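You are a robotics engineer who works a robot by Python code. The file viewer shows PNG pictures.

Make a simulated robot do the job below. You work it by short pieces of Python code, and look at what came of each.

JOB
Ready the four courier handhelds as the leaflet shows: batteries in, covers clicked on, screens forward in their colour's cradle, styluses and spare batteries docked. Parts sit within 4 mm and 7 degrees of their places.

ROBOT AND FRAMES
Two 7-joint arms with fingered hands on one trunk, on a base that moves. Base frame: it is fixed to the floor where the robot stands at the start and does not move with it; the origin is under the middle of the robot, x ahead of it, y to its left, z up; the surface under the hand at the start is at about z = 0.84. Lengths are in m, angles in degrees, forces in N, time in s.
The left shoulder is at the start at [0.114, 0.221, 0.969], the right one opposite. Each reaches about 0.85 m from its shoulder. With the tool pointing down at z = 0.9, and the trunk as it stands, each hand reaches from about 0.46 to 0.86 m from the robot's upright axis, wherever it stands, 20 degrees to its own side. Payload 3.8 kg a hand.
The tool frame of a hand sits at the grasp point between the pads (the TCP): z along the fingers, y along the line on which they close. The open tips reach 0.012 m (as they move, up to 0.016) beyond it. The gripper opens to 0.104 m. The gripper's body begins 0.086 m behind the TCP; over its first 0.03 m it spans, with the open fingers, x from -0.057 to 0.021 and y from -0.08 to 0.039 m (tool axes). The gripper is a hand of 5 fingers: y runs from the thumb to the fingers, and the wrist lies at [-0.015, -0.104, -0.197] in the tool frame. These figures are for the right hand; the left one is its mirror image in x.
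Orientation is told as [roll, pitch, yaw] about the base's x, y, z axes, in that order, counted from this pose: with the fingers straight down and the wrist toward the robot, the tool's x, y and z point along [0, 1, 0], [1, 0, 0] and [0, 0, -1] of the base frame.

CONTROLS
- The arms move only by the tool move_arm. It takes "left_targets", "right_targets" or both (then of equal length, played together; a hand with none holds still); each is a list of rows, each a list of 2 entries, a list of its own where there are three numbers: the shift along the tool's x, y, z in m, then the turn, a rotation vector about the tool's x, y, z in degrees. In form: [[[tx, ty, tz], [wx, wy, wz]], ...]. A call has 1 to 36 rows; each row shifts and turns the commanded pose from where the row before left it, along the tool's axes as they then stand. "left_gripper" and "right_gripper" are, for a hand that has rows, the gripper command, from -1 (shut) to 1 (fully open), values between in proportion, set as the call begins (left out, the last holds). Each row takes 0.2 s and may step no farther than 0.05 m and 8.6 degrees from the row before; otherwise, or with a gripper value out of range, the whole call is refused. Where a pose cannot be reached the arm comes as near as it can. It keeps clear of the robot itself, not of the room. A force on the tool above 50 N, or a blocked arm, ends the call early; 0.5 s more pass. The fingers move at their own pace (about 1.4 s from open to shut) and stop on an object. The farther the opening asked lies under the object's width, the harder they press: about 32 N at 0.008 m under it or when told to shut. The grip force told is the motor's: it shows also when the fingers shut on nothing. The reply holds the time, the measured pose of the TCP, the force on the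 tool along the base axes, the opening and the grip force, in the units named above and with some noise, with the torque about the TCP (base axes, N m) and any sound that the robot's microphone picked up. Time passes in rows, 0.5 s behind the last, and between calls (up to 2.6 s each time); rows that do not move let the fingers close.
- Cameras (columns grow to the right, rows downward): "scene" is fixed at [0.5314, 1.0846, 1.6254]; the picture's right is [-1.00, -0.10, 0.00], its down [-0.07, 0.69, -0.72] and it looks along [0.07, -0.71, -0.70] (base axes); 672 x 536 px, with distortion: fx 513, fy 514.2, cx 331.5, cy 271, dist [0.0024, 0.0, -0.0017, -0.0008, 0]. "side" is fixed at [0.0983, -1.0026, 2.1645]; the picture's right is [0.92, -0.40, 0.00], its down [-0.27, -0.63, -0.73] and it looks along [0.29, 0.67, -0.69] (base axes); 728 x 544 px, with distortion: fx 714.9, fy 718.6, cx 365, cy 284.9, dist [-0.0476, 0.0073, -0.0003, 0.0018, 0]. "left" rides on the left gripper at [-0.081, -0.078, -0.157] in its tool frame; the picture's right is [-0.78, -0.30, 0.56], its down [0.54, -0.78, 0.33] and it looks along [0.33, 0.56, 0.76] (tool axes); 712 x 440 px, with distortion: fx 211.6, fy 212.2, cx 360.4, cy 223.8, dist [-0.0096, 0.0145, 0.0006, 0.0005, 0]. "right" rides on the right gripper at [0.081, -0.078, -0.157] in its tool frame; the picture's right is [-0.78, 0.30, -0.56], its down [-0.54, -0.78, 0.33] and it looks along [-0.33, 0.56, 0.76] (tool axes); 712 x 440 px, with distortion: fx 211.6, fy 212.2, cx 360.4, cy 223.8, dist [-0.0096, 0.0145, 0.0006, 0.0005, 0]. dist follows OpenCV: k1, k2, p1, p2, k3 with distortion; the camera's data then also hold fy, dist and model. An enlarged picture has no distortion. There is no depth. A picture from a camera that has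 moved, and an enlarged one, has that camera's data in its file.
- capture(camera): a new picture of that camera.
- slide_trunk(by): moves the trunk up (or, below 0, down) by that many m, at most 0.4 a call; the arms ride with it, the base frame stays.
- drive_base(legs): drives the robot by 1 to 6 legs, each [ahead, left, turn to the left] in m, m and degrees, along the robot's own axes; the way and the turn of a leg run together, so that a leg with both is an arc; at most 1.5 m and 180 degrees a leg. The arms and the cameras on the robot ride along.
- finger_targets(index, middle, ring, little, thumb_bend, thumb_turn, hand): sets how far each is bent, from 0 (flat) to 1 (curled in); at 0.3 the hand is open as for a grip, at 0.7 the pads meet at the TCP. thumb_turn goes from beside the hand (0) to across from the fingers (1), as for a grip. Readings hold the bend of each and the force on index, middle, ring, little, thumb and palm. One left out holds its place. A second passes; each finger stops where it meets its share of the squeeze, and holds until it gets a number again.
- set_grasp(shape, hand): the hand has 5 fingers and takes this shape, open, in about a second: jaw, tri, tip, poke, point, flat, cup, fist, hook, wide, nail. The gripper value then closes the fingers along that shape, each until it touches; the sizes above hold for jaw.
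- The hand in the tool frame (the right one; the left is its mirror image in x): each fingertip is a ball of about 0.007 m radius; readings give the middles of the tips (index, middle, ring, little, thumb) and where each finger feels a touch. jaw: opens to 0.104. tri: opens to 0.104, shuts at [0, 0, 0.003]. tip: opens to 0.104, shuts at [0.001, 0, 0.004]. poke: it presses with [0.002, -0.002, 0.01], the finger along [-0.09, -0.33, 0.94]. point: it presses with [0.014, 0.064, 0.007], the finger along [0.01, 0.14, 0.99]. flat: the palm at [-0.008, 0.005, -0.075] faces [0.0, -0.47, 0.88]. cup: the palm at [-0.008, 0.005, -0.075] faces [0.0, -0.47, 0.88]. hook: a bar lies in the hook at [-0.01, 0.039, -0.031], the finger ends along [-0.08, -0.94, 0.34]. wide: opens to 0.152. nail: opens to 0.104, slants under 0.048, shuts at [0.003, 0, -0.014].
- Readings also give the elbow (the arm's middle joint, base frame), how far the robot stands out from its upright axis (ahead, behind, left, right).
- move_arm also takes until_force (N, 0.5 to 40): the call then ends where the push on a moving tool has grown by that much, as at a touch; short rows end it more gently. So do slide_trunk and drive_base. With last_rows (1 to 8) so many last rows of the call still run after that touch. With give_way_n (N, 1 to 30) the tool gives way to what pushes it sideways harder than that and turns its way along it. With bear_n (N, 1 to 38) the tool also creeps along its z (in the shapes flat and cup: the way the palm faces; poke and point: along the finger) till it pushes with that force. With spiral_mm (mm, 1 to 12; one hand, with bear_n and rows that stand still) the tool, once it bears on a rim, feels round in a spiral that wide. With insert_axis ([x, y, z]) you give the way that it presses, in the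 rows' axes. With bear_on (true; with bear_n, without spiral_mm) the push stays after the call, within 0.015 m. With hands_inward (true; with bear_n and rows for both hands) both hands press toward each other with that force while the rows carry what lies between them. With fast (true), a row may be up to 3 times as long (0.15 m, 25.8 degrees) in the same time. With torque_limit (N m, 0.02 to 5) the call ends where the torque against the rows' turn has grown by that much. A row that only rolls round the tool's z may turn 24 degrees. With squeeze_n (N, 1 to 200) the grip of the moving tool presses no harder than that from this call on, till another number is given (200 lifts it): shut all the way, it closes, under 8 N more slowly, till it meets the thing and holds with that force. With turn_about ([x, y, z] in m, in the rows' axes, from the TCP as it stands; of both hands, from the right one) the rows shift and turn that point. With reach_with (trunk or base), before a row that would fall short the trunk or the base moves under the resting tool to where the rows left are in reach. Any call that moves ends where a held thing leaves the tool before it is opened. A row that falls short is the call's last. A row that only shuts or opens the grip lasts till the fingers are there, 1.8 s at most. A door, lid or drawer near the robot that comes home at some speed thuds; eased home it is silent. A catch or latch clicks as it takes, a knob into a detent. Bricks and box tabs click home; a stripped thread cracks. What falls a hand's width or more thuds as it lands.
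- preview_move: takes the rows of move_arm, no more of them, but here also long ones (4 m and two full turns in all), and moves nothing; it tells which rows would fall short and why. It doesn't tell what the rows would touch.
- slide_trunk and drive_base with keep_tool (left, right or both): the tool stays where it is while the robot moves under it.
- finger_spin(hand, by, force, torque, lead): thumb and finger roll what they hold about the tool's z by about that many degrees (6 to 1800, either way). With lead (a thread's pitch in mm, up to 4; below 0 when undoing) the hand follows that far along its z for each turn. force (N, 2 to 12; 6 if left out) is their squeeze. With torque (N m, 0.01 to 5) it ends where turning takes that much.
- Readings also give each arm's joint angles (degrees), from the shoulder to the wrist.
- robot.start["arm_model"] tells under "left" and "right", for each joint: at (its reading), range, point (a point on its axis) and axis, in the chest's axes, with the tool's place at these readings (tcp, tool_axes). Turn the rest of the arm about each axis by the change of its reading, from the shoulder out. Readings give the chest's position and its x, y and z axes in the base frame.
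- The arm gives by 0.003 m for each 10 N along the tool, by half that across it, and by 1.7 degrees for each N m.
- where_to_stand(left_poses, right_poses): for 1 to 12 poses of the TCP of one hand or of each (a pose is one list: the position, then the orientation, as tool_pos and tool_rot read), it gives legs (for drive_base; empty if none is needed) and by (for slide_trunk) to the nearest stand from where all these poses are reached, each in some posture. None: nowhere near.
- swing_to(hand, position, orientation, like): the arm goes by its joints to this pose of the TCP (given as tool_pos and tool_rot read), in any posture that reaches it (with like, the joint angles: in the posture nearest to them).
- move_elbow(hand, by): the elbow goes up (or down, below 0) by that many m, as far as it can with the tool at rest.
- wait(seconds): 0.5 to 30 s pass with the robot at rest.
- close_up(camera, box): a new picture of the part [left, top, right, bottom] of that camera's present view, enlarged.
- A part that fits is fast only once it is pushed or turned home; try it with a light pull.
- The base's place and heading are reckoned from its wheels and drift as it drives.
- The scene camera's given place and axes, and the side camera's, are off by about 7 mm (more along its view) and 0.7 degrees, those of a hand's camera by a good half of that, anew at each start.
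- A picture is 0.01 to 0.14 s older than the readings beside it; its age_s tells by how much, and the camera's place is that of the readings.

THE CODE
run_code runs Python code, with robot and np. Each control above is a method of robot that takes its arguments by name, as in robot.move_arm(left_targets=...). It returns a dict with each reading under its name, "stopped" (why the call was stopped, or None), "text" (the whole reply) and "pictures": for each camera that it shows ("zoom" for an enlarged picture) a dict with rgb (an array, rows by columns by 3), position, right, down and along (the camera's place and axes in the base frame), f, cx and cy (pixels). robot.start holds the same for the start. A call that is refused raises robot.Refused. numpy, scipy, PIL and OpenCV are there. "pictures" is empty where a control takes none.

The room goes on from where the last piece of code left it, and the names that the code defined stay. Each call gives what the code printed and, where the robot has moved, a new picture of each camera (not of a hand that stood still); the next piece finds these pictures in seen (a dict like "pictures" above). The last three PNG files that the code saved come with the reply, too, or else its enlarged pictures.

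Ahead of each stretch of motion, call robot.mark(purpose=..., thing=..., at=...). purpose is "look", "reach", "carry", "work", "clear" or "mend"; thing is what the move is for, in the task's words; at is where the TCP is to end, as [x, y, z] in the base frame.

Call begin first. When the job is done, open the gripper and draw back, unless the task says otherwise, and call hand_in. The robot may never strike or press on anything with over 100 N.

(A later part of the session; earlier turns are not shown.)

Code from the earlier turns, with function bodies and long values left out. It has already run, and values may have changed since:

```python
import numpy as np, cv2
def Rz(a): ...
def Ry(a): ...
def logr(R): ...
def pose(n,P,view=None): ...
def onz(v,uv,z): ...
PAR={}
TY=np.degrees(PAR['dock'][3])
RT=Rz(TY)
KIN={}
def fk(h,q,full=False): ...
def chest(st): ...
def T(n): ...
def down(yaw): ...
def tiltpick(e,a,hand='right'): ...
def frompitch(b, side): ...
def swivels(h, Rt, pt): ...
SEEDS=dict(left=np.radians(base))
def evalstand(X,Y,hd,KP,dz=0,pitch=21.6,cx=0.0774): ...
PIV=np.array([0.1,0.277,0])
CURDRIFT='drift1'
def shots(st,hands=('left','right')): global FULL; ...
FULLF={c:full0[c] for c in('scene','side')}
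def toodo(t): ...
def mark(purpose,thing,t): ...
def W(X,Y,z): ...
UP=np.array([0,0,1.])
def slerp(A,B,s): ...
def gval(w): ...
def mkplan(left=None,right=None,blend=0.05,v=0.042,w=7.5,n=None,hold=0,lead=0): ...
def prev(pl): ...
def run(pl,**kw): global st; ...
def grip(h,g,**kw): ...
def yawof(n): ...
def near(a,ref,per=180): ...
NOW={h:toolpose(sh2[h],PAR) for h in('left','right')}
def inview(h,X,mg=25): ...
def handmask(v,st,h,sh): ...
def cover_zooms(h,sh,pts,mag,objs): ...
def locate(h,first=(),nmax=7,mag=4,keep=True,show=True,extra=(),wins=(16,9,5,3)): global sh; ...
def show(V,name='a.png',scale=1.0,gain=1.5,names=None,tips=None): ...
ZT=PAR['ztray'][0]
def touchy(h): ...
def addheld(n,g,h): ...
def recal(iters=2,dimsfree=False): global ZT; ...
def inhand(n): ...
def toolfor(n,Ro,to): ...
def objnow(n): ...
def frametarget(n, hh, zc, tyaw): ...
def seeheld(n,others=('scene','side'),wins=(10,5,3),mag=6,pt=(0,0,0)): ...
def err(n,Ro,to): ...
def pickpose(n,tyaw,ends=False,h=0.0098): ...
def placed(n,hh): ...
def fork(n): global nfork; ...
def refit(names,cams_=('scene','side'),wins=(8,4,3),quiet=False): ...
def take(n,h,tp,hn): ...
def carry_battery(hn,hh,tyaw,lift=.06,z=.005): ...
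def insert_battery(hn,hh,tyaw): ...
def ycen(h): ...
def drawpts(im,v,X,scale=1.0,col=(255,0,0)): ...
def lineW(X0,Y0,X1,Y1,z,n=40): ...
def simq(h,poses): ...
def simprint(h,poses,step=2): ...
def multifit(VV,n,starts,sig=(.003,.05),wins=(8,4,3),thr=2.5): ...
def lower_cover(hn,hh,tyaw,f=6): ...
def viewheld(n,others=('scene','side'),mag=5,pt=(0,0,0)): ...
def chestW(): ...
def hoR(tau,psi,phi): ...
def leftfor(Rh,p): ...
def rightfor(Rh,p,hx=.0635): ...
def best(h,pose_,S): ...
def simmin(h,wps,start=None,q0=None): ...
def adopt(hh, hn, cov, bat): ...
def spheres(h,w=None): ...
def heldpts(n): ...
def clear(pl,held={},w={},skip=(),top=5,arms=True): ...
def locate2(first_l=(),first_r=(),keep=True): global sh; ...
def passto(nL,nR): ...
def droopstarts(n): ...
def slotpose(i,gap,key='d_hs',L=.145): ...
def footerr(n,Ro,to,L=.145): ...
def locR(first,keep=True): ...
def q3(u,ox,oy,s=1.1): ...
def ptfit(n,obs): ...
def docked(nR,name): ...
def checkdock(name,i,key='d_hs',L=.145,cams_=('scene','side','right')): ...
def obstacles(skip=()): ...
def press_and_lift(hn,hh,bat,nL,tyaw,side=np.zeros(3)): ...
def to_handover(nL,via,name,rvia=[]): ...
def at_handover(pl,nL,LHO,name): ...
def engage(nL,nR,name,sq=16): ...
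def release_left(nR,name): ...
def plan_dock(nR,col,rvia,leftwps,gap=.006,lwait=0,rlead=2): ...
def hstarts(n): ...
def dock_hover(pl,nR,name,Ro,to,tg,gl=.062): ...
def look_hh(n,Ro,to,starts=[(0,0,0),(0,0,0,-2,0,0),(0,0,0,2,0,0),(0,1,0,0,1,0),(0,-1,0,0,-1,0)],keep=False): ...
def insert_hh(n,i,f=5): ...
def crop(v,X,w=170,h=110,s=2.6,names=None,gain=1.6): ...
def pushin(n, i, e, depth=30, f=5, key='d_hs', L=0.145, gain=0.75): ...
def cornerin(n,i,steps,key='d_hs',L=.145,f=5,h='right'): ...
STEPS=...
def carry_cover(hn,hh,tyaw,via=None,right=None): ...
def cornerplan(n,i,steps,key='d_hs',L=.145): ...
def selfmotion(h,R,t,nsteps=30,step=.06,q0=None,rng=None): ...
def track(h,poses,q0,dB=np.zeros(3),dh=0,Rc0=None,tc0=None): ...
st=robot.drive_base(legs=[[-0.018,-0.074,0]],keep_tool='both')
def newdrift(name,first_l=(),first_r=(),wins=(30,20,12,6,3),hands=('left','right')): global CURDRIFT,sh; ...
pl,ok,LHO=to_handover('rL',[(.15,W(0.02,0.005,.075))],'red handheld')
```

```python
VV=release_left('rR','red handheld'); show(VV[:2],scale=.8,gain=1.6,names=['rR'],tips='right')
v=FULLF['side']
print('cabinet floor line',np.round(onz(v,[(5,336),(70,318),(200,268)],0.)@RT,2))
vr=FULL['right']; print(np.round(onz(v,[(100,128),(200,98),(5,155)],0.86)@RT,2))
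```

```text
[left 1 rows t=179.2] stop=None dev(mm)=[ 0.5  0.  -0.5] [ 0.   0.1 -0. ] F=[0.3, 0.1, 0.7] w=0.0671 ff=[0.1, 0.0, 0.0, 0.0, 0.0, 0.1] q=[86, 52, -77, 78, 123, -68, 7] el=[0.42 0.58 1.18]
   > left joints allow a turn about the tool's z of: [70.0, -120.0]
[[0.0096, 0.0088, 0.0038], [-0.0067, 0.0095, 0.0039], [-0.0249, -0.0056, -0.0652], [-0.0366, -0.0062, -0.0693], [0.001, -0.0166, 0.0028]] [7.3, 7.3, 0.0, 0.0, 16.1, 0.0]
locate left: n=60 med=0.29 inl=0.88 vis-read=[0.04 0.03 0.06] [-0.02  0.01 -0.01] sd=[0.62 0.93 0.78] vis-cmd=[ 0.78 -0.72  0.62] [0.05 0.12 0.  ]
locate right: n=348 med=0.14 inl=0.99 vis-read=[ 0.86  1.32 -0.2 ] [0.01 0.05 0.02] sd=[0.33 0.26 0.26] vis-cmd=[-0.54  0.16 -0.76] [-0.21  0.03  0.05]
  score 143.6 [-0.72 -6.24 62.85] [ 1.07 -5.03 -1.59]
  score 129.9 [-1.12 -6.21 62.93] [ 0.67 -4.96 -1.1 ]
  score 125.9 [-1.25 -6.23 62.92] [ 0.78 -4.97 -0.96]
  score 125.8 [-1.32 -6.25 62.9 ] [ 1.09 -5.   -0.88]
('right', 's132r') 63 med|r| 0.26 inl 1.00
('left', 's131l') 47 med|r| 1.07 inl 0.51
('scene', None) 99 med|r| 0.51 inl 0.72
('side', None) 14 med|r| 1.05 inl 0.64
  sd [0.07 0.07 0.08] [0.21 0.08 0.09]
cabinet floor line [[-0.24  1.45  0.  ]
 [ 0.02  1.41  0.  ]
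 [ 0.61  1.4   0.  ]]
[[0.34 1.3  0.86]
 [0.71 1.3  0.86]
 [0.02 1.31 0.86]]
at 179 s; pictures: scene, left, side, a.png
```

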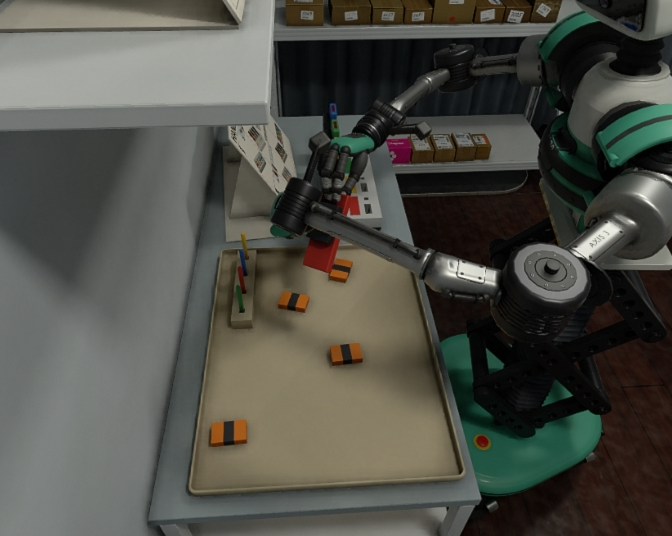

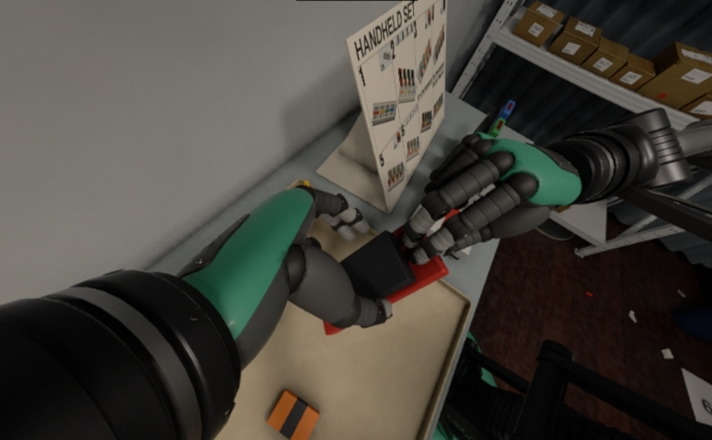

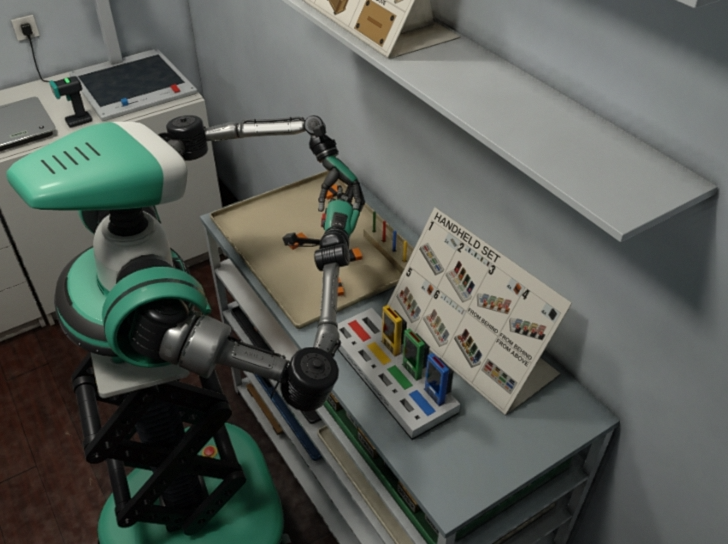

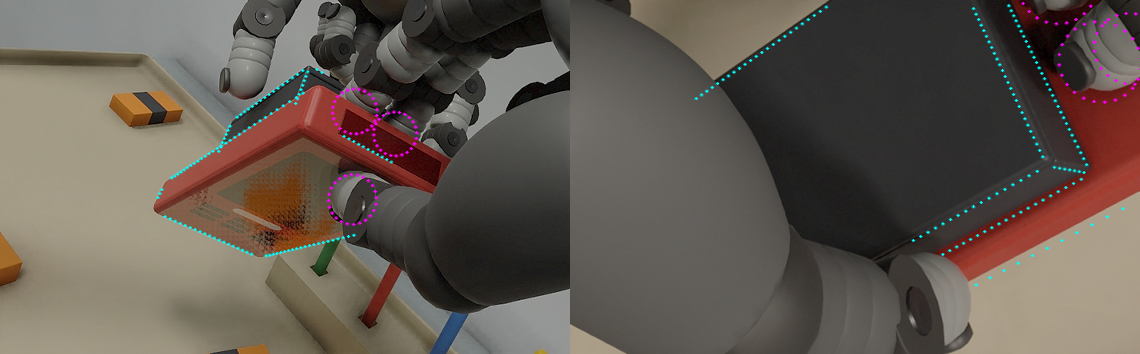

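```python
Rc,tc=chest(st); e=PAR[CURDRIFT]; Q=Rz(np.degrees(e[2])); RcW=Q@Rc; tcW=Q@(tc-PIV)+PIV+np.array([e[0],e[1],0])
bx,by,bh=st['robot x, y, heading']; bW=Q@(np.array([bx,by,0])-PIV)+PIV+np.array([e[0],e[1],0]); print(bW@RT,bh+np.degrees(e[2])-TY)
for n in('b1','b6','b7','b8','sr','sy','sg','sb'): print(n,T(n))
def sparepick(n,eref,a=45,back=.018,h=.0098):
    p,y=T(n); e_=near(y,eref); R=RT@tiltpick(e_,a); ev=RT@Rz(e_)@np.array([1.,0,0]); c=pose(n,PAR)[1]
    tip=np.r_[(c-ev*back)[:2],ZT+h]; return R,tip-R[:,2]*.0037
def spareplace(i,b=45,gap=-.028):
    Ro,to=slotpose(i,gap,'d_bs',.056); R=RT@frompitch(b,-1); return R,to+.018*UP-R[:,2]*.0037
KP=[('right',n,)+tuple(x if k else RT.T@x for k,x in enumerate((sparepick(n,er)[0],sparepick(n,er)[1]@RT))) for n,er in(('b1',0),('b6',0),('b7',0),('b8',70))]
KP+=[('right','s%d'%i,RT.T@spareplace(i)[0],spareplace(i)[1]@RT) for i in range(4)]
for X,Y,hd in[(.111,.18,-9.2),(.125,.40,-9.2),(.135,.45,-9.2),(.135,.42,0),(.135,.46,0),(.135,.50,0),(.135,.42,10)]:
    print(X,Y,hd,evalstand(X,Y,hd,KP,dz=.221,pitch=4.93,cx=-.0024))
```

```text
[0.1123 0.18   0.    ] -9.227227635960933
b1 (array([0.8294, 0.5555, 0.8513]), np.float64(-176.29244863670303))
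b6 (array([0.6267, 0.4092, 0.8513]), np.float64(-174.96815002788867))
b7 (array([0.7222, 0.2738, 0.8513]), np.float64(163.95034551836574))
b8 (array([0.6193, 0.1885, 0.8513]), np.float64(69.8493422819097))
sr (array([0.8221, 0.2582, 0.9373]), np.float64(-9.356253623489536))
sy (array([0.8222, 0.1581, 0.9373]), np.float64(-9.356265605417512))
sg (array([0.8221, 0.3081, 0.9374]), np.float64(-9.35626084460972))
sb (array([0.8221, 0.2081, 0.9373]), np.float64(-9.356267540901191))
0.111 0.18 -9.2 ['b1:--', 'b6:m12 j71 e1.00', 'b7:m19 j69 e1.01', 'b8:m18 j48 e1.04', 's0:m22 j120 e0.91', 's1:m18 j126 e0.91', 's2:m16 j128 e0.91', 's3:m19 j125 e0.91']
0.125 0.4 -9.2 ['b1:--', 'b6:m39 j105 e0.98', 'b7:m50 j94 e1.00', 'b8:m2 j44 e1.06', 's0:m15 j129 e0.93', 's1:m20 j124 e0.94', 's2:m31 j113 e0.95', 's3:m45 j99 e0.97']
0.135 0.45 -9.2 ['b1:m0 j12 e1.11', 'b6:m34 j110 e0.96', 'b7:m47 j97 e0.99', 'b8:m0 j39 e1.14', 's0:m16 j128 e0.94', 's1:m24 j120 e0.95', 's2:m37 j107 e0.96', 's3:m53 j91 e0.99']
0.135 0.42 0 ['b1:m20 j41 e1.08', 'b6:m29 j115 e0.96', 'b7:m39 j105 e0.98', 'b8:m6 j62 e1.05', 's0:m8 j136 e0.94', 's1:m16 j128 e0.94', 's2:m27 j117 e0.94', 's3:m43 j101 e0.96']
0.135 0.46 0 ['b1:m28 j50 e1.06', 'b6:m27 j117 e0.95', 'b7:m39 j105 e0.98', 'b8:m0 j55 e1.06', 's0:m11 j133 e0.94', 's1:m21 j123 e0.94', 's2:m34 j110 e0.95', 's3:m51 j93 e0.97']
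0.135 0.5 0 ['b1:m34 j57 e1.05', 'b6:m26 j118 e0.95', 'b7:m40 j104 e0.99', 'b8:m0 j46 e1.14', 's0:m15 j129 e0.94', 's1:m26 j118 e0.94', 's2:m41 j103 e0.95', 's3:m60 j83 e0.98']
0.135 0.42 10 ['b1:m37 j60 e1.05', 'b6:m21 j123 e0.95', 'b7:m31 j113 e0.97', 'b8:m8 j73 e1.05', 's0:m3 j141 e0.95', 's1:m12 j132 e0.94', 's2:m24 j120 e0.93', 's3:m40 j104 e0.94']
at 179 s; pictures: none, as the robot has not moved
```

```python
RL,tL=NOW['left']
Rp=slerp(RL,down(TY-20),.6)
lw=[(Rp,W(.53,.56,1.05))]
pl,Ro,to=plan_dock('rR','red',[(.7,W(.635,.07,1.085))],lw,gap=.007,lwait=3)
clear(pl,held={'right':'rR'},w={'left':.064},top=10); print(len(pl['left']),prev(pl).split('\n')[0])
simprint('left',pl['left'],3); simprint('right',pl['right'],3)
print(np.round([p[1]@RT for p in pl['right']],3))
```

```text
clearance: lr 8-85 7mm@0; r/dock held 9mm@13; r/Yd held 31mm@13; r/table held 45mm@13; r/leaflet held 68mm@8; r/rimR held 86mm@10; r/b7 held 94mm@2; r/b8 held 97mm@5; r/Gd hand13 110mm@13; r/Gd held 121mm@13
16 every row is in reach
0 [ 85  51 -75  76 122 -71   7] err 0.0000 mg 42 el [0.42 0.57 1.17] wr [0.71 0.41 1.2 ]
3 [ 83  62 -69  84 118 -74   7] err 0.0000 mg 41 el [0.38 0.61 1.18] wr [0.68 0.48 1.23]
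6 [ 79  80 -66  98 117 -72   3] err 0.0000 mg 43 el [0.31 0.66 1.19] wr [0.61 0.54 1.24]
9 [ 76  97 -66 106 119 -69  -6] err 0.0000 mg 38 el [0.23 0.68 1.22] wr [0.54 0.61 1.24]
12 [ 78 110 -70 109 121 -67 -15] err 0.0000 mg 35 el [0.16 0.69 1.23] wr [0.49 0.66 1.25]
15 [ 80 111 -72 109 120 -67 -16] err 0.0000 mg 35 el [0.16 0.69 1.23] wr [0.49 0.66 1.25]
0 [  73   37  -78  105 -129   11 -146] err 0.0000 mg 26 el [ 0.32 -0.23  1.11] wr [0.52 0.03 1.12]
3 [  74   40  -76  109 -135   20 -137] err 0.0000 mg 29 el [ 0.31 -0.24  1.12] wr [0.51 0.02 1.14]
6 [  82   44  -76  115 -131   43 -127] err 0.0000 mg 29 el [ 0.3  -0.26  1.16] wr [0.49 0.   1.2 ]
9 [  93   46  -80  114 -124   62 -121] err 0.0000 mg 30 el [ 0.3  -0.27  1.2 ] wr [ 0.49 -0.01  1.24]
12 [  96   48  -88  115 -123   71 -116] err 0.0000 mg 29 el [ 0.29 -0.27  1.21] wr [ 0.5  -0.02  1.22]
15 [  97   49  -91  115 -123   70 -115] err 0.0000 mg 29 el [ 0.29 -0.27  1.21] wr [ 0.5  -0.02  1.21]
[[ 0.635  0.211  1.061]
 [ 0.635  0.211  1.061]
 [ 0.635  0.204  1.062]
 [ 0.635  0.189  1.065]
 [ 0.635  0.167  1.069]
 [ 0.635  0.145  1.072]
 [ 0.635  0.123  1.076]
 [ 0.635  0.101  1.08 ]
 [ 0.633  0.078  1.08 ]
 [ 0.629  0.054  1.075]
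 [ 0.622  0.029  1.064]
 [ 0.614  0.007  1.051]
 [ 0.612 -0.001  1.031]
 [ 0.612 -0.001  1.023]
 [ 0.612 -0.001  1.023]
 [ 0.612 -0.001  1.023]]
at 179 s; pictures: scene, side
```

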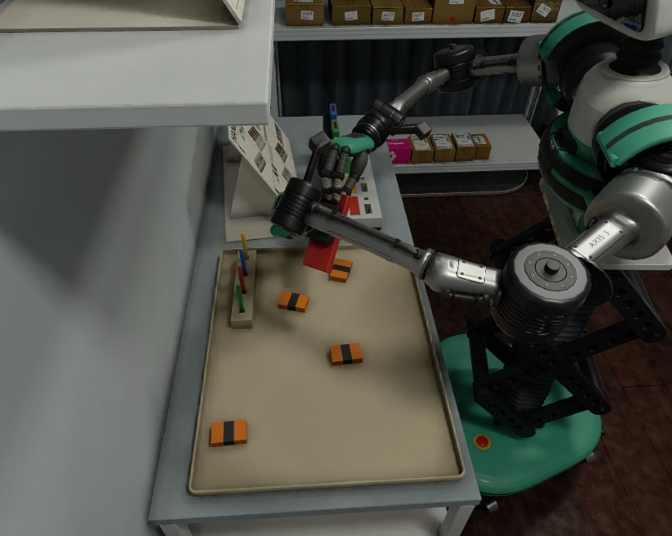

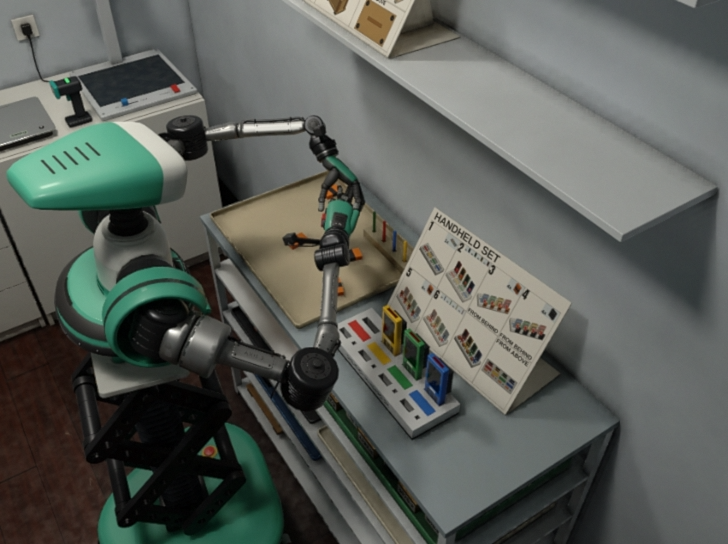

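```python
mark('carry','red handheld',pl['right'][-1][1]-.035*UP); run(pl); print(st['right_fingertips'])
V=locR([to-.07*UP]); VV=viewheld('rR',others=('scene','side'),mag=4,pt=(-.02,0,0))
g=multifit(VV,'rR',hstarts('rR'),wins=(12,6,3)); e=footerr('rR',Ro,to); show(VV,scale=.9,gain=1.5,names=['rR','dock'])
```

```text
[left 16 rows t=182.7] stop=None dev(mm)=[-0.   1.5 -0.9] [-0.1 -0.3 -0.1] F=[0.2, 0.2, 0.0] w=0.0672 ff=[0.0, 0.0, 0.0, 0.0, 0.1, 0.0] q=[86, 110, -76, 109, 119, -68, -15] el=[0.16 0.69 1.22]
[right 16 rows t=182.7] stop=None dev(mm)=[ 0.2 -2.4  0.6] [ 0.2 -0.1  0.2] F=[0.0, -0.2, -2.5] w=0.0085 ff=[8.1, 7.2, 0.1, 0.1, 15.4, 0.1] q=[79, 47, -70, 115, -130, 78, -122] el=[ 0.29 -0.26  1.15]
   > left joints allow a turn about the tool's z of: [90.0, -100.0]
   > right joints allow a turn about the tool's z of: [320.0, -30.0]
[[0.0096, 0.0088, 0.0038], [-0.0067, 0.0095, 0.0039], [-0.0253, -0.0056, -0.0658], [-0.0363, -0.0063, -0.0712], [0.001, -0.0166, 0.0028]]
locate right: n=1199 med=0.18 inl=0.98 vis-read=[0.05 1.28 0.01] [0.08 0.05 0.05] sd=[0.1  0.08 0.06] vis-cmd=[ 0.36 -1.21  0.1 ] [ 0.21 -0.17  0.2 ]
  score 202.8 [ 0.76 -4.43 63.21] [-0.29 -3.26 -0.84]
  score 202.8 [ 0.76 -4.43 63.21] [-0.3  -3.26 -0.84]
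  score 202.7 [ 0.77 -4.44 63.21] [-0.33 -3.26 -0.83]
  score 202.6 [ 0.76 -4.44 63.21] [-0.32 -3.26 -0.84]
('right', 's134r') 81 med|r| 0.31 inl 0.99
('scene', None) 105 med|r| 0.38 inl 0.95
('side', None) 77 med|r| 0.47 inl 0.77
  sd [0.08 0.05 0.15] [0.14 0.05 0.11]
foot-target (up, -Y, +X) mm [-0.07 -1.6   4.73] deg [-1.17  1.96  0.99]
at 183 s; pictures: scene, right, left, side, a.png
```

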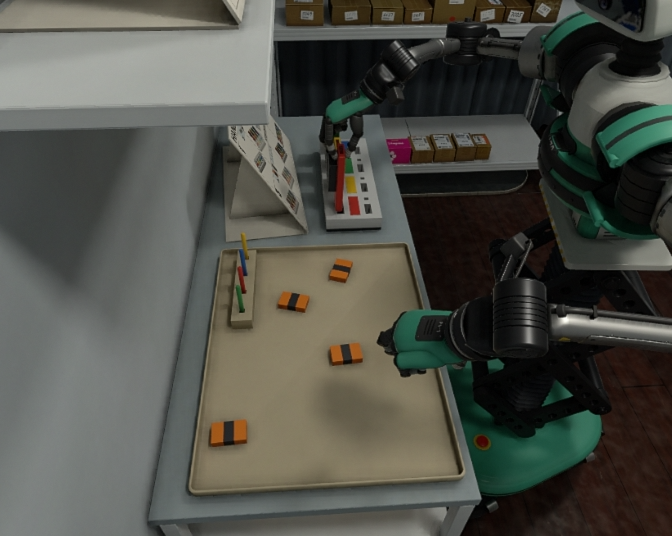

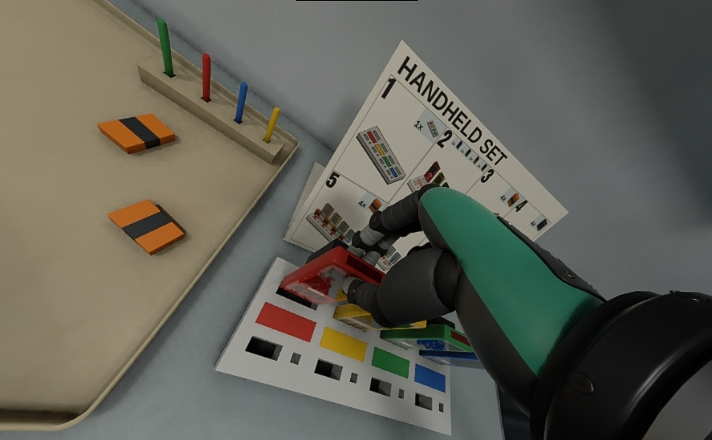

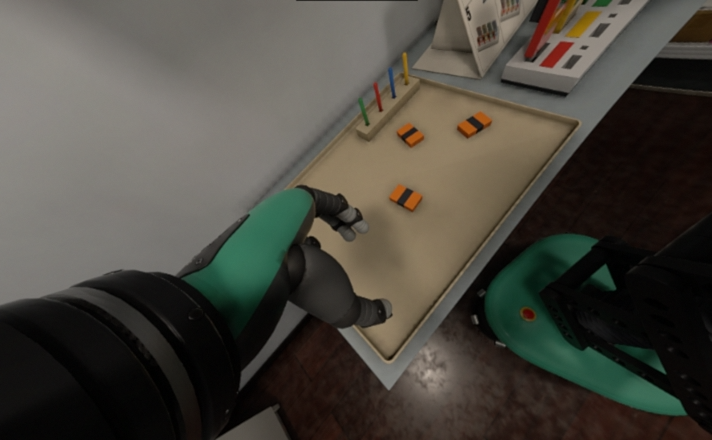

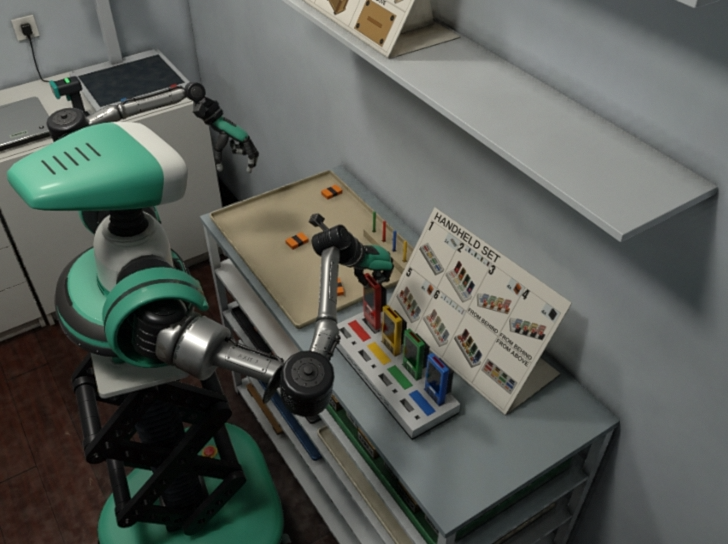

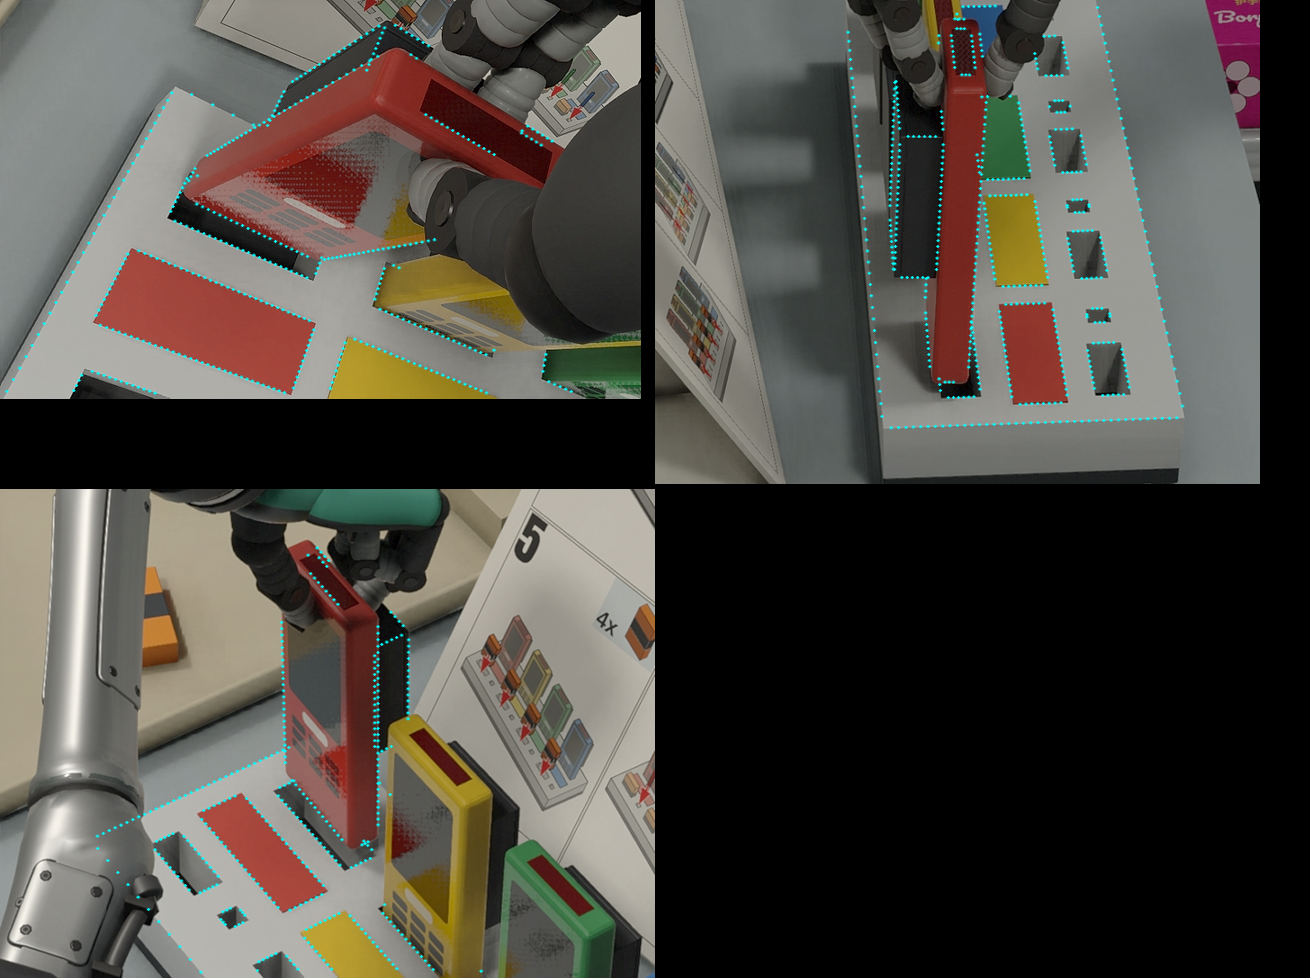

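```python
Ro,to=slotpose(0,.003); Rt,tt=toolfor('rR',Ro,to)
pl=mkplan(right=[(Rt,tt)],v=.004,w=1.6,hold=1); run(pl)
VV,e=look_hh('rR',Ro,to); show(VV[:2],scale=.9,gain=1.5,names=['rR','dock'])
```

```text
[right 5 rows t=183.8] stop=None dev(mm)=[ 0.4 -0.1 -1.2] [-0.2 -0.  -0.5] F=[0.3, -0.7, -2.6] w=0.0085 ff=[8.2, 7.2, 0.0, 0.0, 15.4, 0.1] q=[80, 46, -71, 113, -129, 80, -124] el=[ 0.3  -0.26  1.15]
   > right joints allow a turn about the tool's z of: [320.0, -30.0]
[[0.0096, 0.0088, 0.0038], [-0.0067, 0.0095, 0.0039]] [0.001, -0.0166, 0.0028] [8.2, 7.2, 0.0, 0.0, 15.4, 0.1]
locate right: n=1156 med=0.18 inl=0.97 vis-read=[-0.11  0.6   0.59] [-0.02  0.1  -0.02] sd=[0.1  0.08 0.06] vis-cmd=[ 0.19  0.51 -0.18] [-0.   -0.08 -0.48]
  score 206.3 [ 0.96 -4.1  63.59] [-0.48 -3.15 -0.52]
  score 206.2 [ 0.97 -4.1  63.58] [-0.47 -3.15 -0.52]
  score 205.5 [ 0.97 -4.1  63.59] [-0.49 -3.15 -0.52]
  score 205.4 [ 0.97 -4.1  63.6 ] [-0.49 -3.16 -0.51]
('right', 's136r') 82 med|r| 0.24 inl 0.98
('scene', None) 104 med|r| 0.44 inl 0.97
('side', None) 75 med|r| 0.40 inl 0.80
  sd [0.07 0.05 0.14] [0.13 0.05 0.11]
foot-target (up, -Y, +X) mm [-0.54 -1.06  0.95] deg [-0.66  0.18  0.31]
at 184 s; pictures: scene, right, side, a.png
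```

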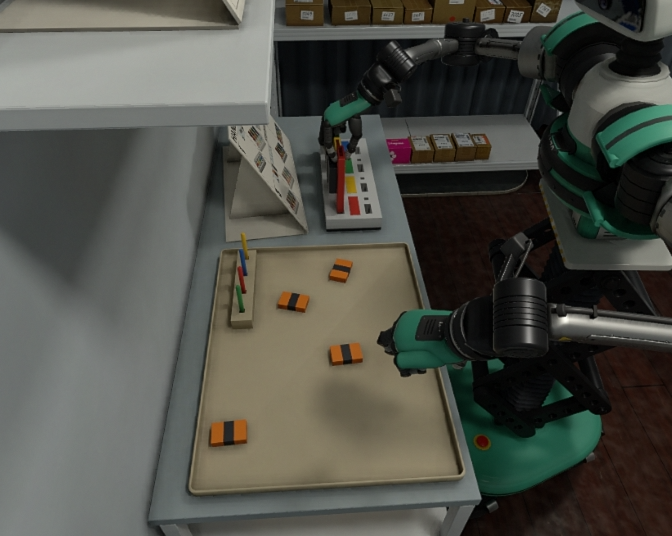

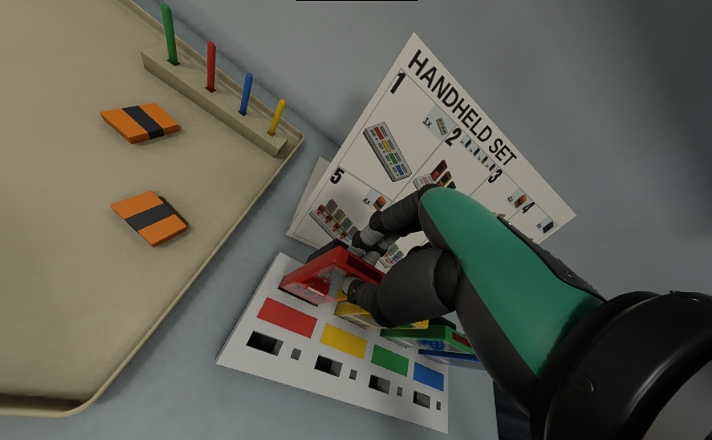

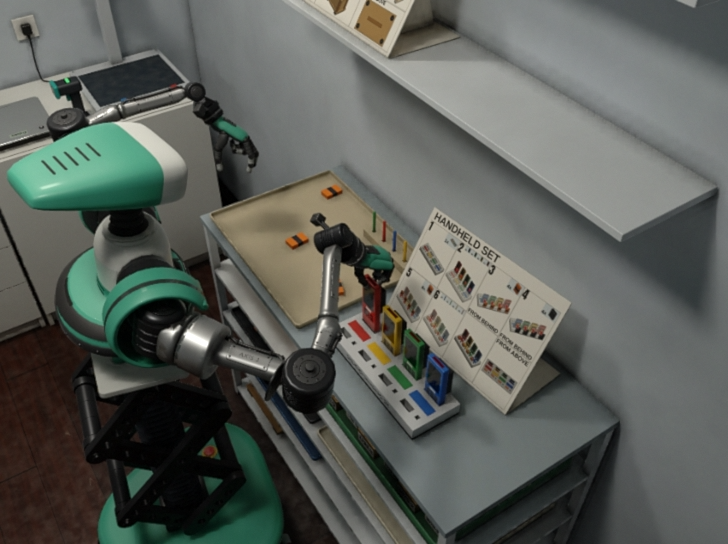

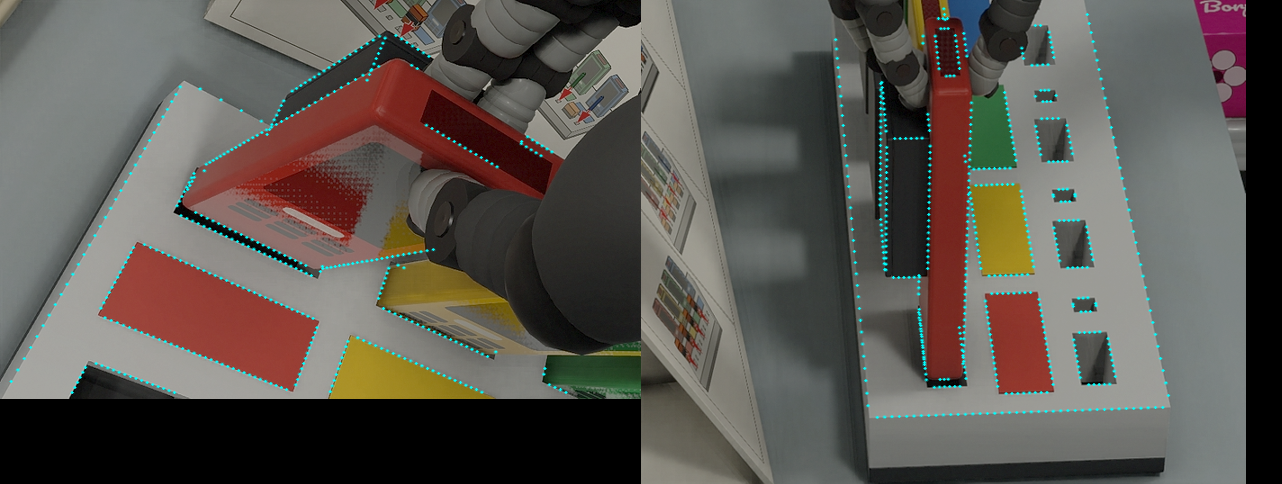

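```python
cornerin('rR',0,STEPS)
Ro,to=slotpose(0,-.028); VV,e=look_hh('rR',Ro,to); show(VV[:2],scale=.9,gain=1.5,names=['rR','dock'])
```

```text
[right 14 rows t=186.9] stop=None dev(mm)=[-0.5  1.   3.1] [-0.1 -0.1  0.3] F=[-0.5, 0.3, 2.6] w=0.0083 ff=[8.6, 7.6, 0.1, 0.0, 16.1, 0.0] q=[77, 46, -73, 113, -132, 76, -124] el=[ 0.3  -0.26  1.14]
   > right joints allow a turn about the tool's z of: [320.0, -30.0]
[[0.0086, 0.0102, 0.0049], [-0.0087, 0.0086, 0.0035]] [0.001, -0.0166, 0.0028] [8.6, 7.6, 0.1, 0.0, 16.1, 0.0]
locate right: n=1237 med=0.19 inl=0.98 vis-read=[ 0.26 -0.3  -0.19] [0.09 0.09 0.12] sd=[0.07 0.06 0.04] vis-cmd=[ 0.29 -1.11 -0.79] [ 0.13  0.03 -0.2 ]
  score 159.4 [ 0.52 -4.15 63.4 ] [-1.46 -3.17 -0.82]
  score 158.8 [ 0.51 -4.15 63.4 ] [-1.45 -3.18 -0.82]
  score 158.5 [ 0.51 -4.15 63.41] [-1.46 -3.18 -0.82]
  score 158.3 [ 0.52 -4.16 63.41] [-1.47 -3.18 -0.82]
('right', 's138r') 61 med|r| 0.27 inl 0.95
('scene', None) 88 med|r| 0.32 inl 0.95
('side', None) 57 med|r| 0.48 inl 0.79
  sd [0.09 0.08 0.16] [0.16 0.09 0.16]
foot-target (up, -Y, +X) mm [-0.04  0.89 -0.06] deg [-0.86  0.08 -0.28]
at 187 s; pictures: scene, right, side, a.png
```

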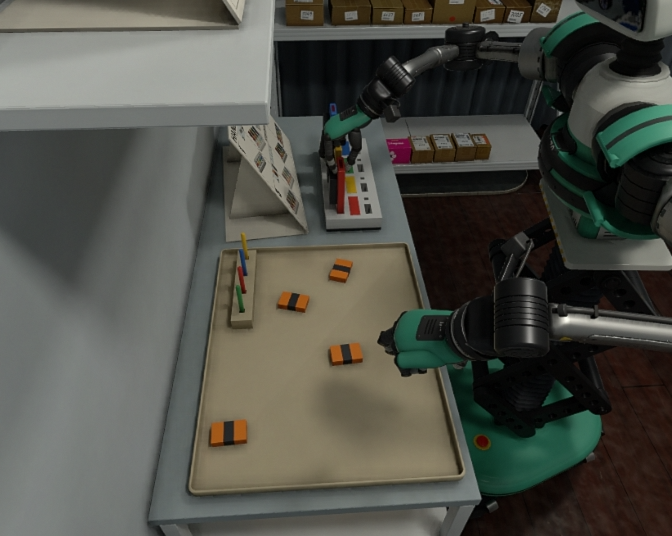

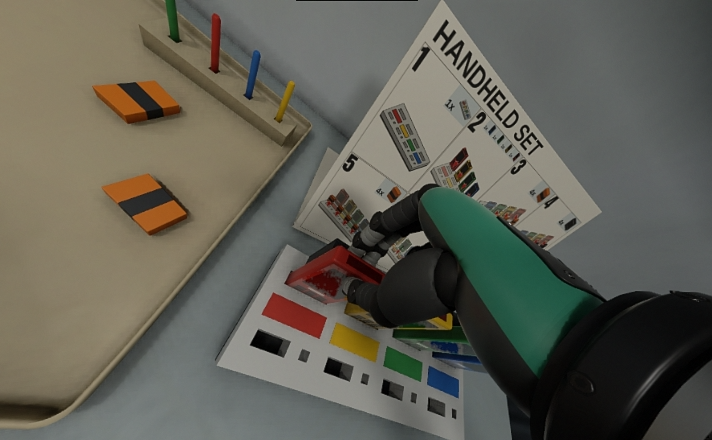

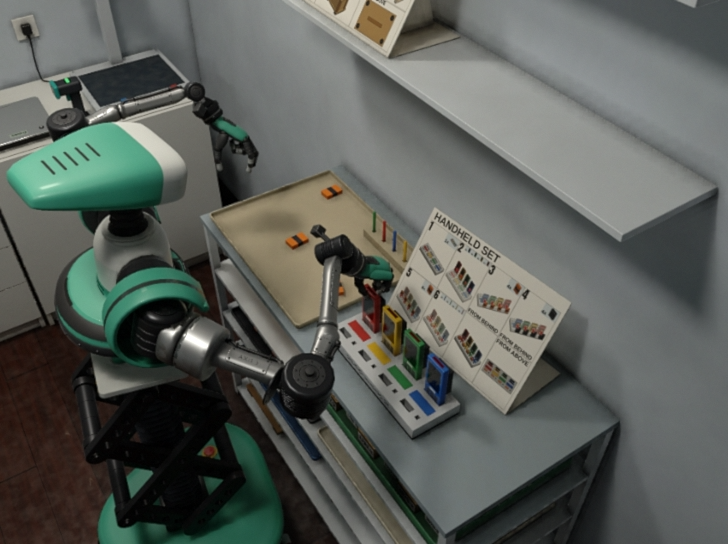

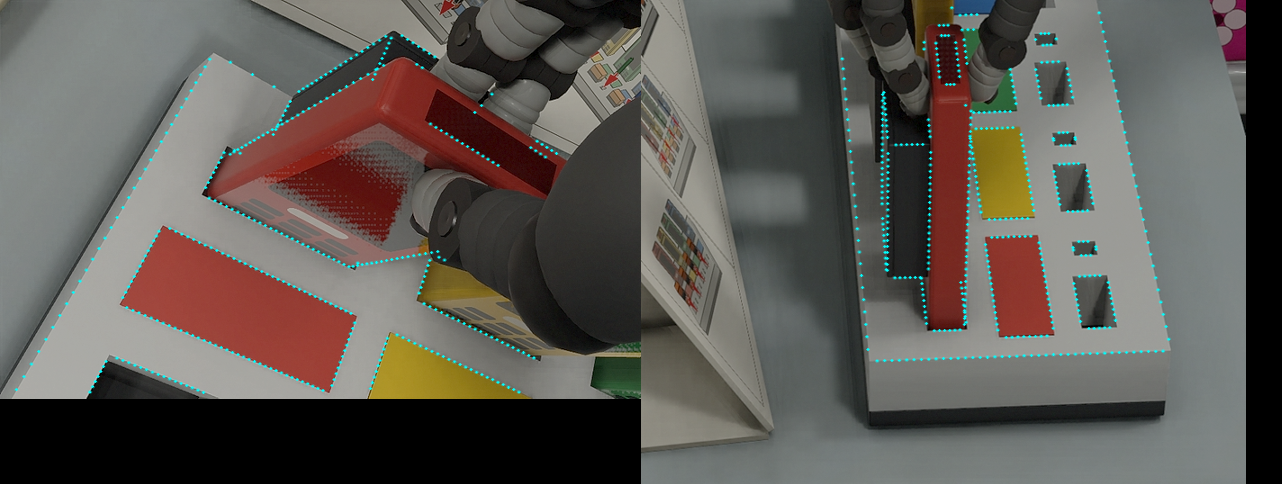

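```python
docked('rR','Rd')
def allsol(h,R,t,Rc_=None,tc_=None):
    Rc_=RcW if Rc_ is None else Rc_; tc_=tcW if tc_ is None else tc_
    S=swivels(h,Rc_.T@R,Rc_.T@(t-tc_)); seen_=[]
    for mg,q,Pp in sorted(S,key=lambda a:-a[0]):
        if any(abs(q-s).max()<.15 for s in seen_): continue
        seen_.append(q); print('   mg %.0f'%mg,np.round(np.degrees(q)).astype(int),np.round((Rc_@Pp[3]+tc_)@RT,2))
Rk,tk=sparepick('b8',70); print('pick'); allsol('right',Rk,tk)
for i in(0,3):
    Rs,ts=spareplace(i); print('place',i); allsol('right',Rs,ts)
R0_,t0_=NOW['right']; print(np.degrees(logr(Rk@R0_.T))@RT,np.degrees(logr(Rs@Rk.T))@RT)
pl=mkplan(right=[(R0_,t0_+.05*UP),(slerp(R0_,Rk,.5),W(.62,.13,1.03)),(Rk,tk+.06*UP-Rk[:,2]*.02),(Rk,tk)],blend=.03); simprint('right',pl['right']); print(prev(pl))
```

```text
pick
   mg 18 [  59    6  -51   48   97  -93 -154] [ 0.35 -0.09  1.04]
   mg 17 [  64    9  -63   48  109  -88 -155] [ 0.36 -0.1   1.06]
place 0
   mg 22 [  1   0 -38 120 -55 -93 118] [ 0.12 -0.03  0.91]
place 3
   mg 20 [ -5  25  -1 124 -16 -75 109] [ 0.08 -0.16  0.94]
   mg 20 [ -4  11   5 124 -21 -71  97] [ 0.09 -0.1   0.91]
[-12.7823 -60.8092 148.025 ] [-83.8453 -58.545   83.8453]
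0 [  80   47  -75  114 -129   76 -123] err 0.0000 mg 30 el [ 0.29 -0.27  1.15] wr [ 0.5  -0.02  1.2 ]
2 [  87   48  -77  115 -124   72 -129] err 0.0000 mg 29 el [ 0.29 -0.27  1.18] wr [ 0.49 -0.02  1.23]
4 [  89   49  -81  117 -124   61 -138] err 0.0000 mg 27 el [ 0.29 -0.28  1.18] wr [ 0.49 -0.02  1.21]
6 [  91   50  -86  117 -122   49 -149] err 0.0000 mg 23 el [ 0.29 -0.28  1.19] wr [ 0.49 -0.02  1.2 ]
8 [  95   49  -92  115 -115   37 -164] err 0.0000 mg 8 el [ 0.29 -0.28  1.2 ] wr [ 0.5  -0.02  1.19]
10 [ 135   31 -141  111  -95   -3 -169] err 0.0000 mg 3 el [ 0.3  -0.21  1.35] wr [ 0.51 -0.02  1.18]
12 [ 134   26 -143  106 -125  -15 -149] err 0.0000 mg 4 el [ 0.32 -0.19  1.35] wr [ 0.53 -0.02  1.17]
14 [ 128   27 -141  101 -142  -25 -146] err 0.0000 mg 6 el [ 0.33 -0.19  1.33] wr [ 0.55 -0.03  1.15]
16 [ 122   25 -139   93 -153  -35 -150] err 0.0000 mg 8 el [ 0.34 -0.19  1.3 ] wr [ 0.58 -0.03  1.13]
18 [ 117   22 -138   85 -160  -46 -156] err 0.0000 mg 4 el [ 0.36 -0.18  1.28] wr [ 0.6  -0.03  1.11]
20 [ 113   17 -138   76 -164  -57 -164] err 0.0000 mg 0 el [ 0.38 -0.15  1.27] wr [ 0.63 -0.03  1.1 ]
22 [ 111    8 -143   65 -164  -69 -172] err 0.0082 mg 0 el [ 0.39 -0.11  1.26] wr [ 0.65 -0.01  1.09]
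24 [ 100   -3 -147   45 -164  -79 -172] err 0.0345 mg 0 el [ 0.41 -0.06  1.2 ] wr [0.68 0.02 1.05]
26 [  75  -13 -147    2 -164  -98 -172] err 0.0360 mg 0 el [ 0.38 -0.01  1.08] wr [0.69 0.01 0.99]
right hand would fall short: row 23, 24, 25, 27 (row 23: joint 5, 7 at its end (1 is at the shoulder); short by 0.003 m and 2.0 degrees; another posture of the arm reaches the last pose; with reach_with the robot looks for a place from which the rows are in reach)
right fingertips at the last pose, as now bent (base frame): [[0.566, 0.272, 0.845], [0.57, 0.283, 0.858], [0.577, 0.243, 0.919], [0.579, 0.248, 0.931], [0.593, 0.271, 0.852]]
at 187 s; pictures: scene, side
```

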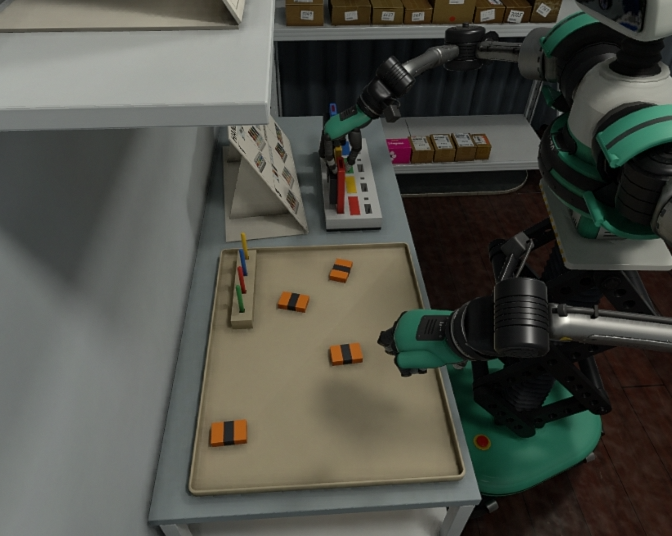

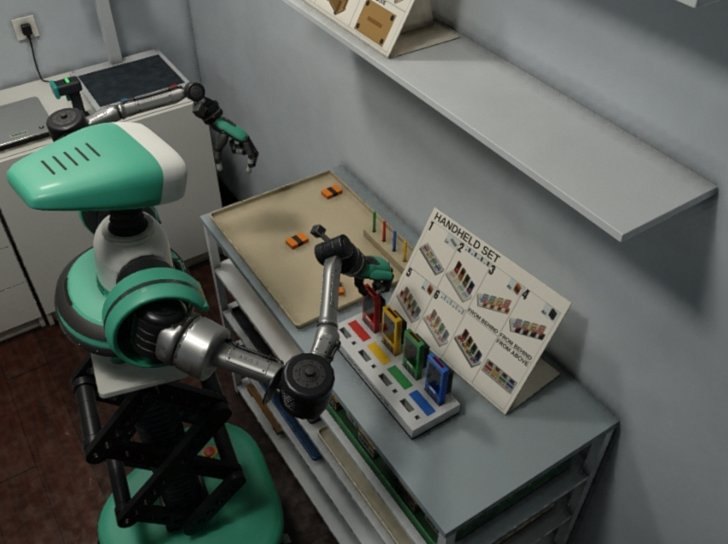

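```python
R_,p_,Pp,A=fk('right',np.radians(st['right_joint angles'])); print(np.round((Pp@RcW.T+tcW)@RT,3)); print(np.linalg.norm(Pp[3]-Pp[1]),np.linalg.norm(Pp[5]-Pp[3]))
print('j7 axis in tool',R_.T@A[6],'wrist in tool',R_.T@(Pp[5]-p_))
def genpick(n,eref,a,sy,back=.018,h=.0098):
    p,y=T(n); e_=near(y,eref); ev=RT@Rz(e_)@np.array([1.,0,0]); c=pose(n,PAR)[1]; s,cc=np.sin(np.radians(a)),np.cos(np.radians(a))
    z=s*ev-cc*UP; y_=sy*np.cross(UP,ev); R=np.c_[np.cross(y_,z),y_,z]
    tip=np.r_[(c-ev*back)[:2],ZT+h]; return R,tip-R[:,2]*.0037
def genplace(i,a,sy,gap=-.028):
    Ro,to=slotpose(i,gap,'d_bs',.056); R=RT@frompitch(90-a,-sy); return R,to+.018*UP-R[:,2]*.0037
def standRT(X,Y,hd,dz=.221,pitch=4.93,cx=-.0024):
    Rb=Rz(hd); return RT@Rb@Ry(pitch),RT@(np.array([X,Y,dz])+Rb@np.array([cx,0,.9847]))
def wristsols(h,R,t,S,nsw=24):
    # analytic 7-dof solutions round the swivel circle, by IK from many seeds then self motion
    Rc_,tc_=S; Rt,pt=Rc_.T@R,Rc_.T@(t-tc_); K=KIN[h]; lo,hi=K['rng'].T; out=[]
    q=None
    for s in SEEDS[h]:
        qq=np.array(s,float)
        for it in range(60):
            Rk_,p,Pp,A=fk(h,qq); e_=np.r_[pt-p,0.25*logr(Rt@Rk_.T)]; J=np.r_[np.cross(A,p-Pp).T,0.25*A.T]; dq=J.T@np.linalg.solve(J@J.T+1e-4*np.eye(6),e_); qq=qq+dq*min(1,.4/abs(dq).max())
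            if np.linalg.norm(e_)<1e-4: break
        if np.linalg.norm(e_)<1e-4 and np.sin(qq[3])>0: q=qq; break
    return q
print(len(SEEDS['right']),np.round(np.degrees(SEEDS['right'])))
print(np.round(KIN['right']['ax'],3),np.round(KIN['right']['pt'],4),np.degrees(KIN['right']['q0']))
```

```text
[[ 0.122  0.026  1.201]
 [ 0.111 -0.042  1.201]
 [ 0.157 -0.114  1.183]
 [ 0.291 -0.266  1.141]
 [ 0.375 -0.196  1.151]
 [ 0.501 -0.015  1.184]
 [ 0.535 -0.015  1.141]]
0.2935295877800245 0.32929979486088046
j7 axis in tool [-0.0001  0.6018  0.7987] wrist in tool [-0.015  -0.1045 -0.1973]
5 [[  34.   88.   45.  115.   97. -109.   25.]
 [  60.   60.   20.   80.   90.  -70.    0.]
 [  80.   30.   10.   60.  120.  -60.   60.]
 [  40.   40.   20.   80.   60.  -60.  -80.]
 [ 100.   20.   60.   60.   60.  -80.  120.]]
[[ 0.    -1.    -0.   ]
 [ 0.779  0.    -0.627]
 [ 0.624 -0.098  0.775]
 [-0.74  -0.392  0.546]
 [ 0.058  0.772  0.633]
 [-0.419  0.595 -0.686]
 [ 0.854  0.    -0.521]] [[ 0.0396 -0.1522  0.0001]
 [ 0.0396 -0.2212  0.0001]
 [ 0.0943 -0.2299  0.068 ]
 [ 0.2144 -0.2229  0.2359]
 [ 0.2404 -0.1567  0.3186]
 [ 0.2534  0.0154  0.4598]
 [ 0.3004  0.0154  0.4311]] [ 141.15    5.65  -66.81   63.17 -107.32  106.23 -126.49]
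at 187 s; pictures: none, as the robot has not moved
```

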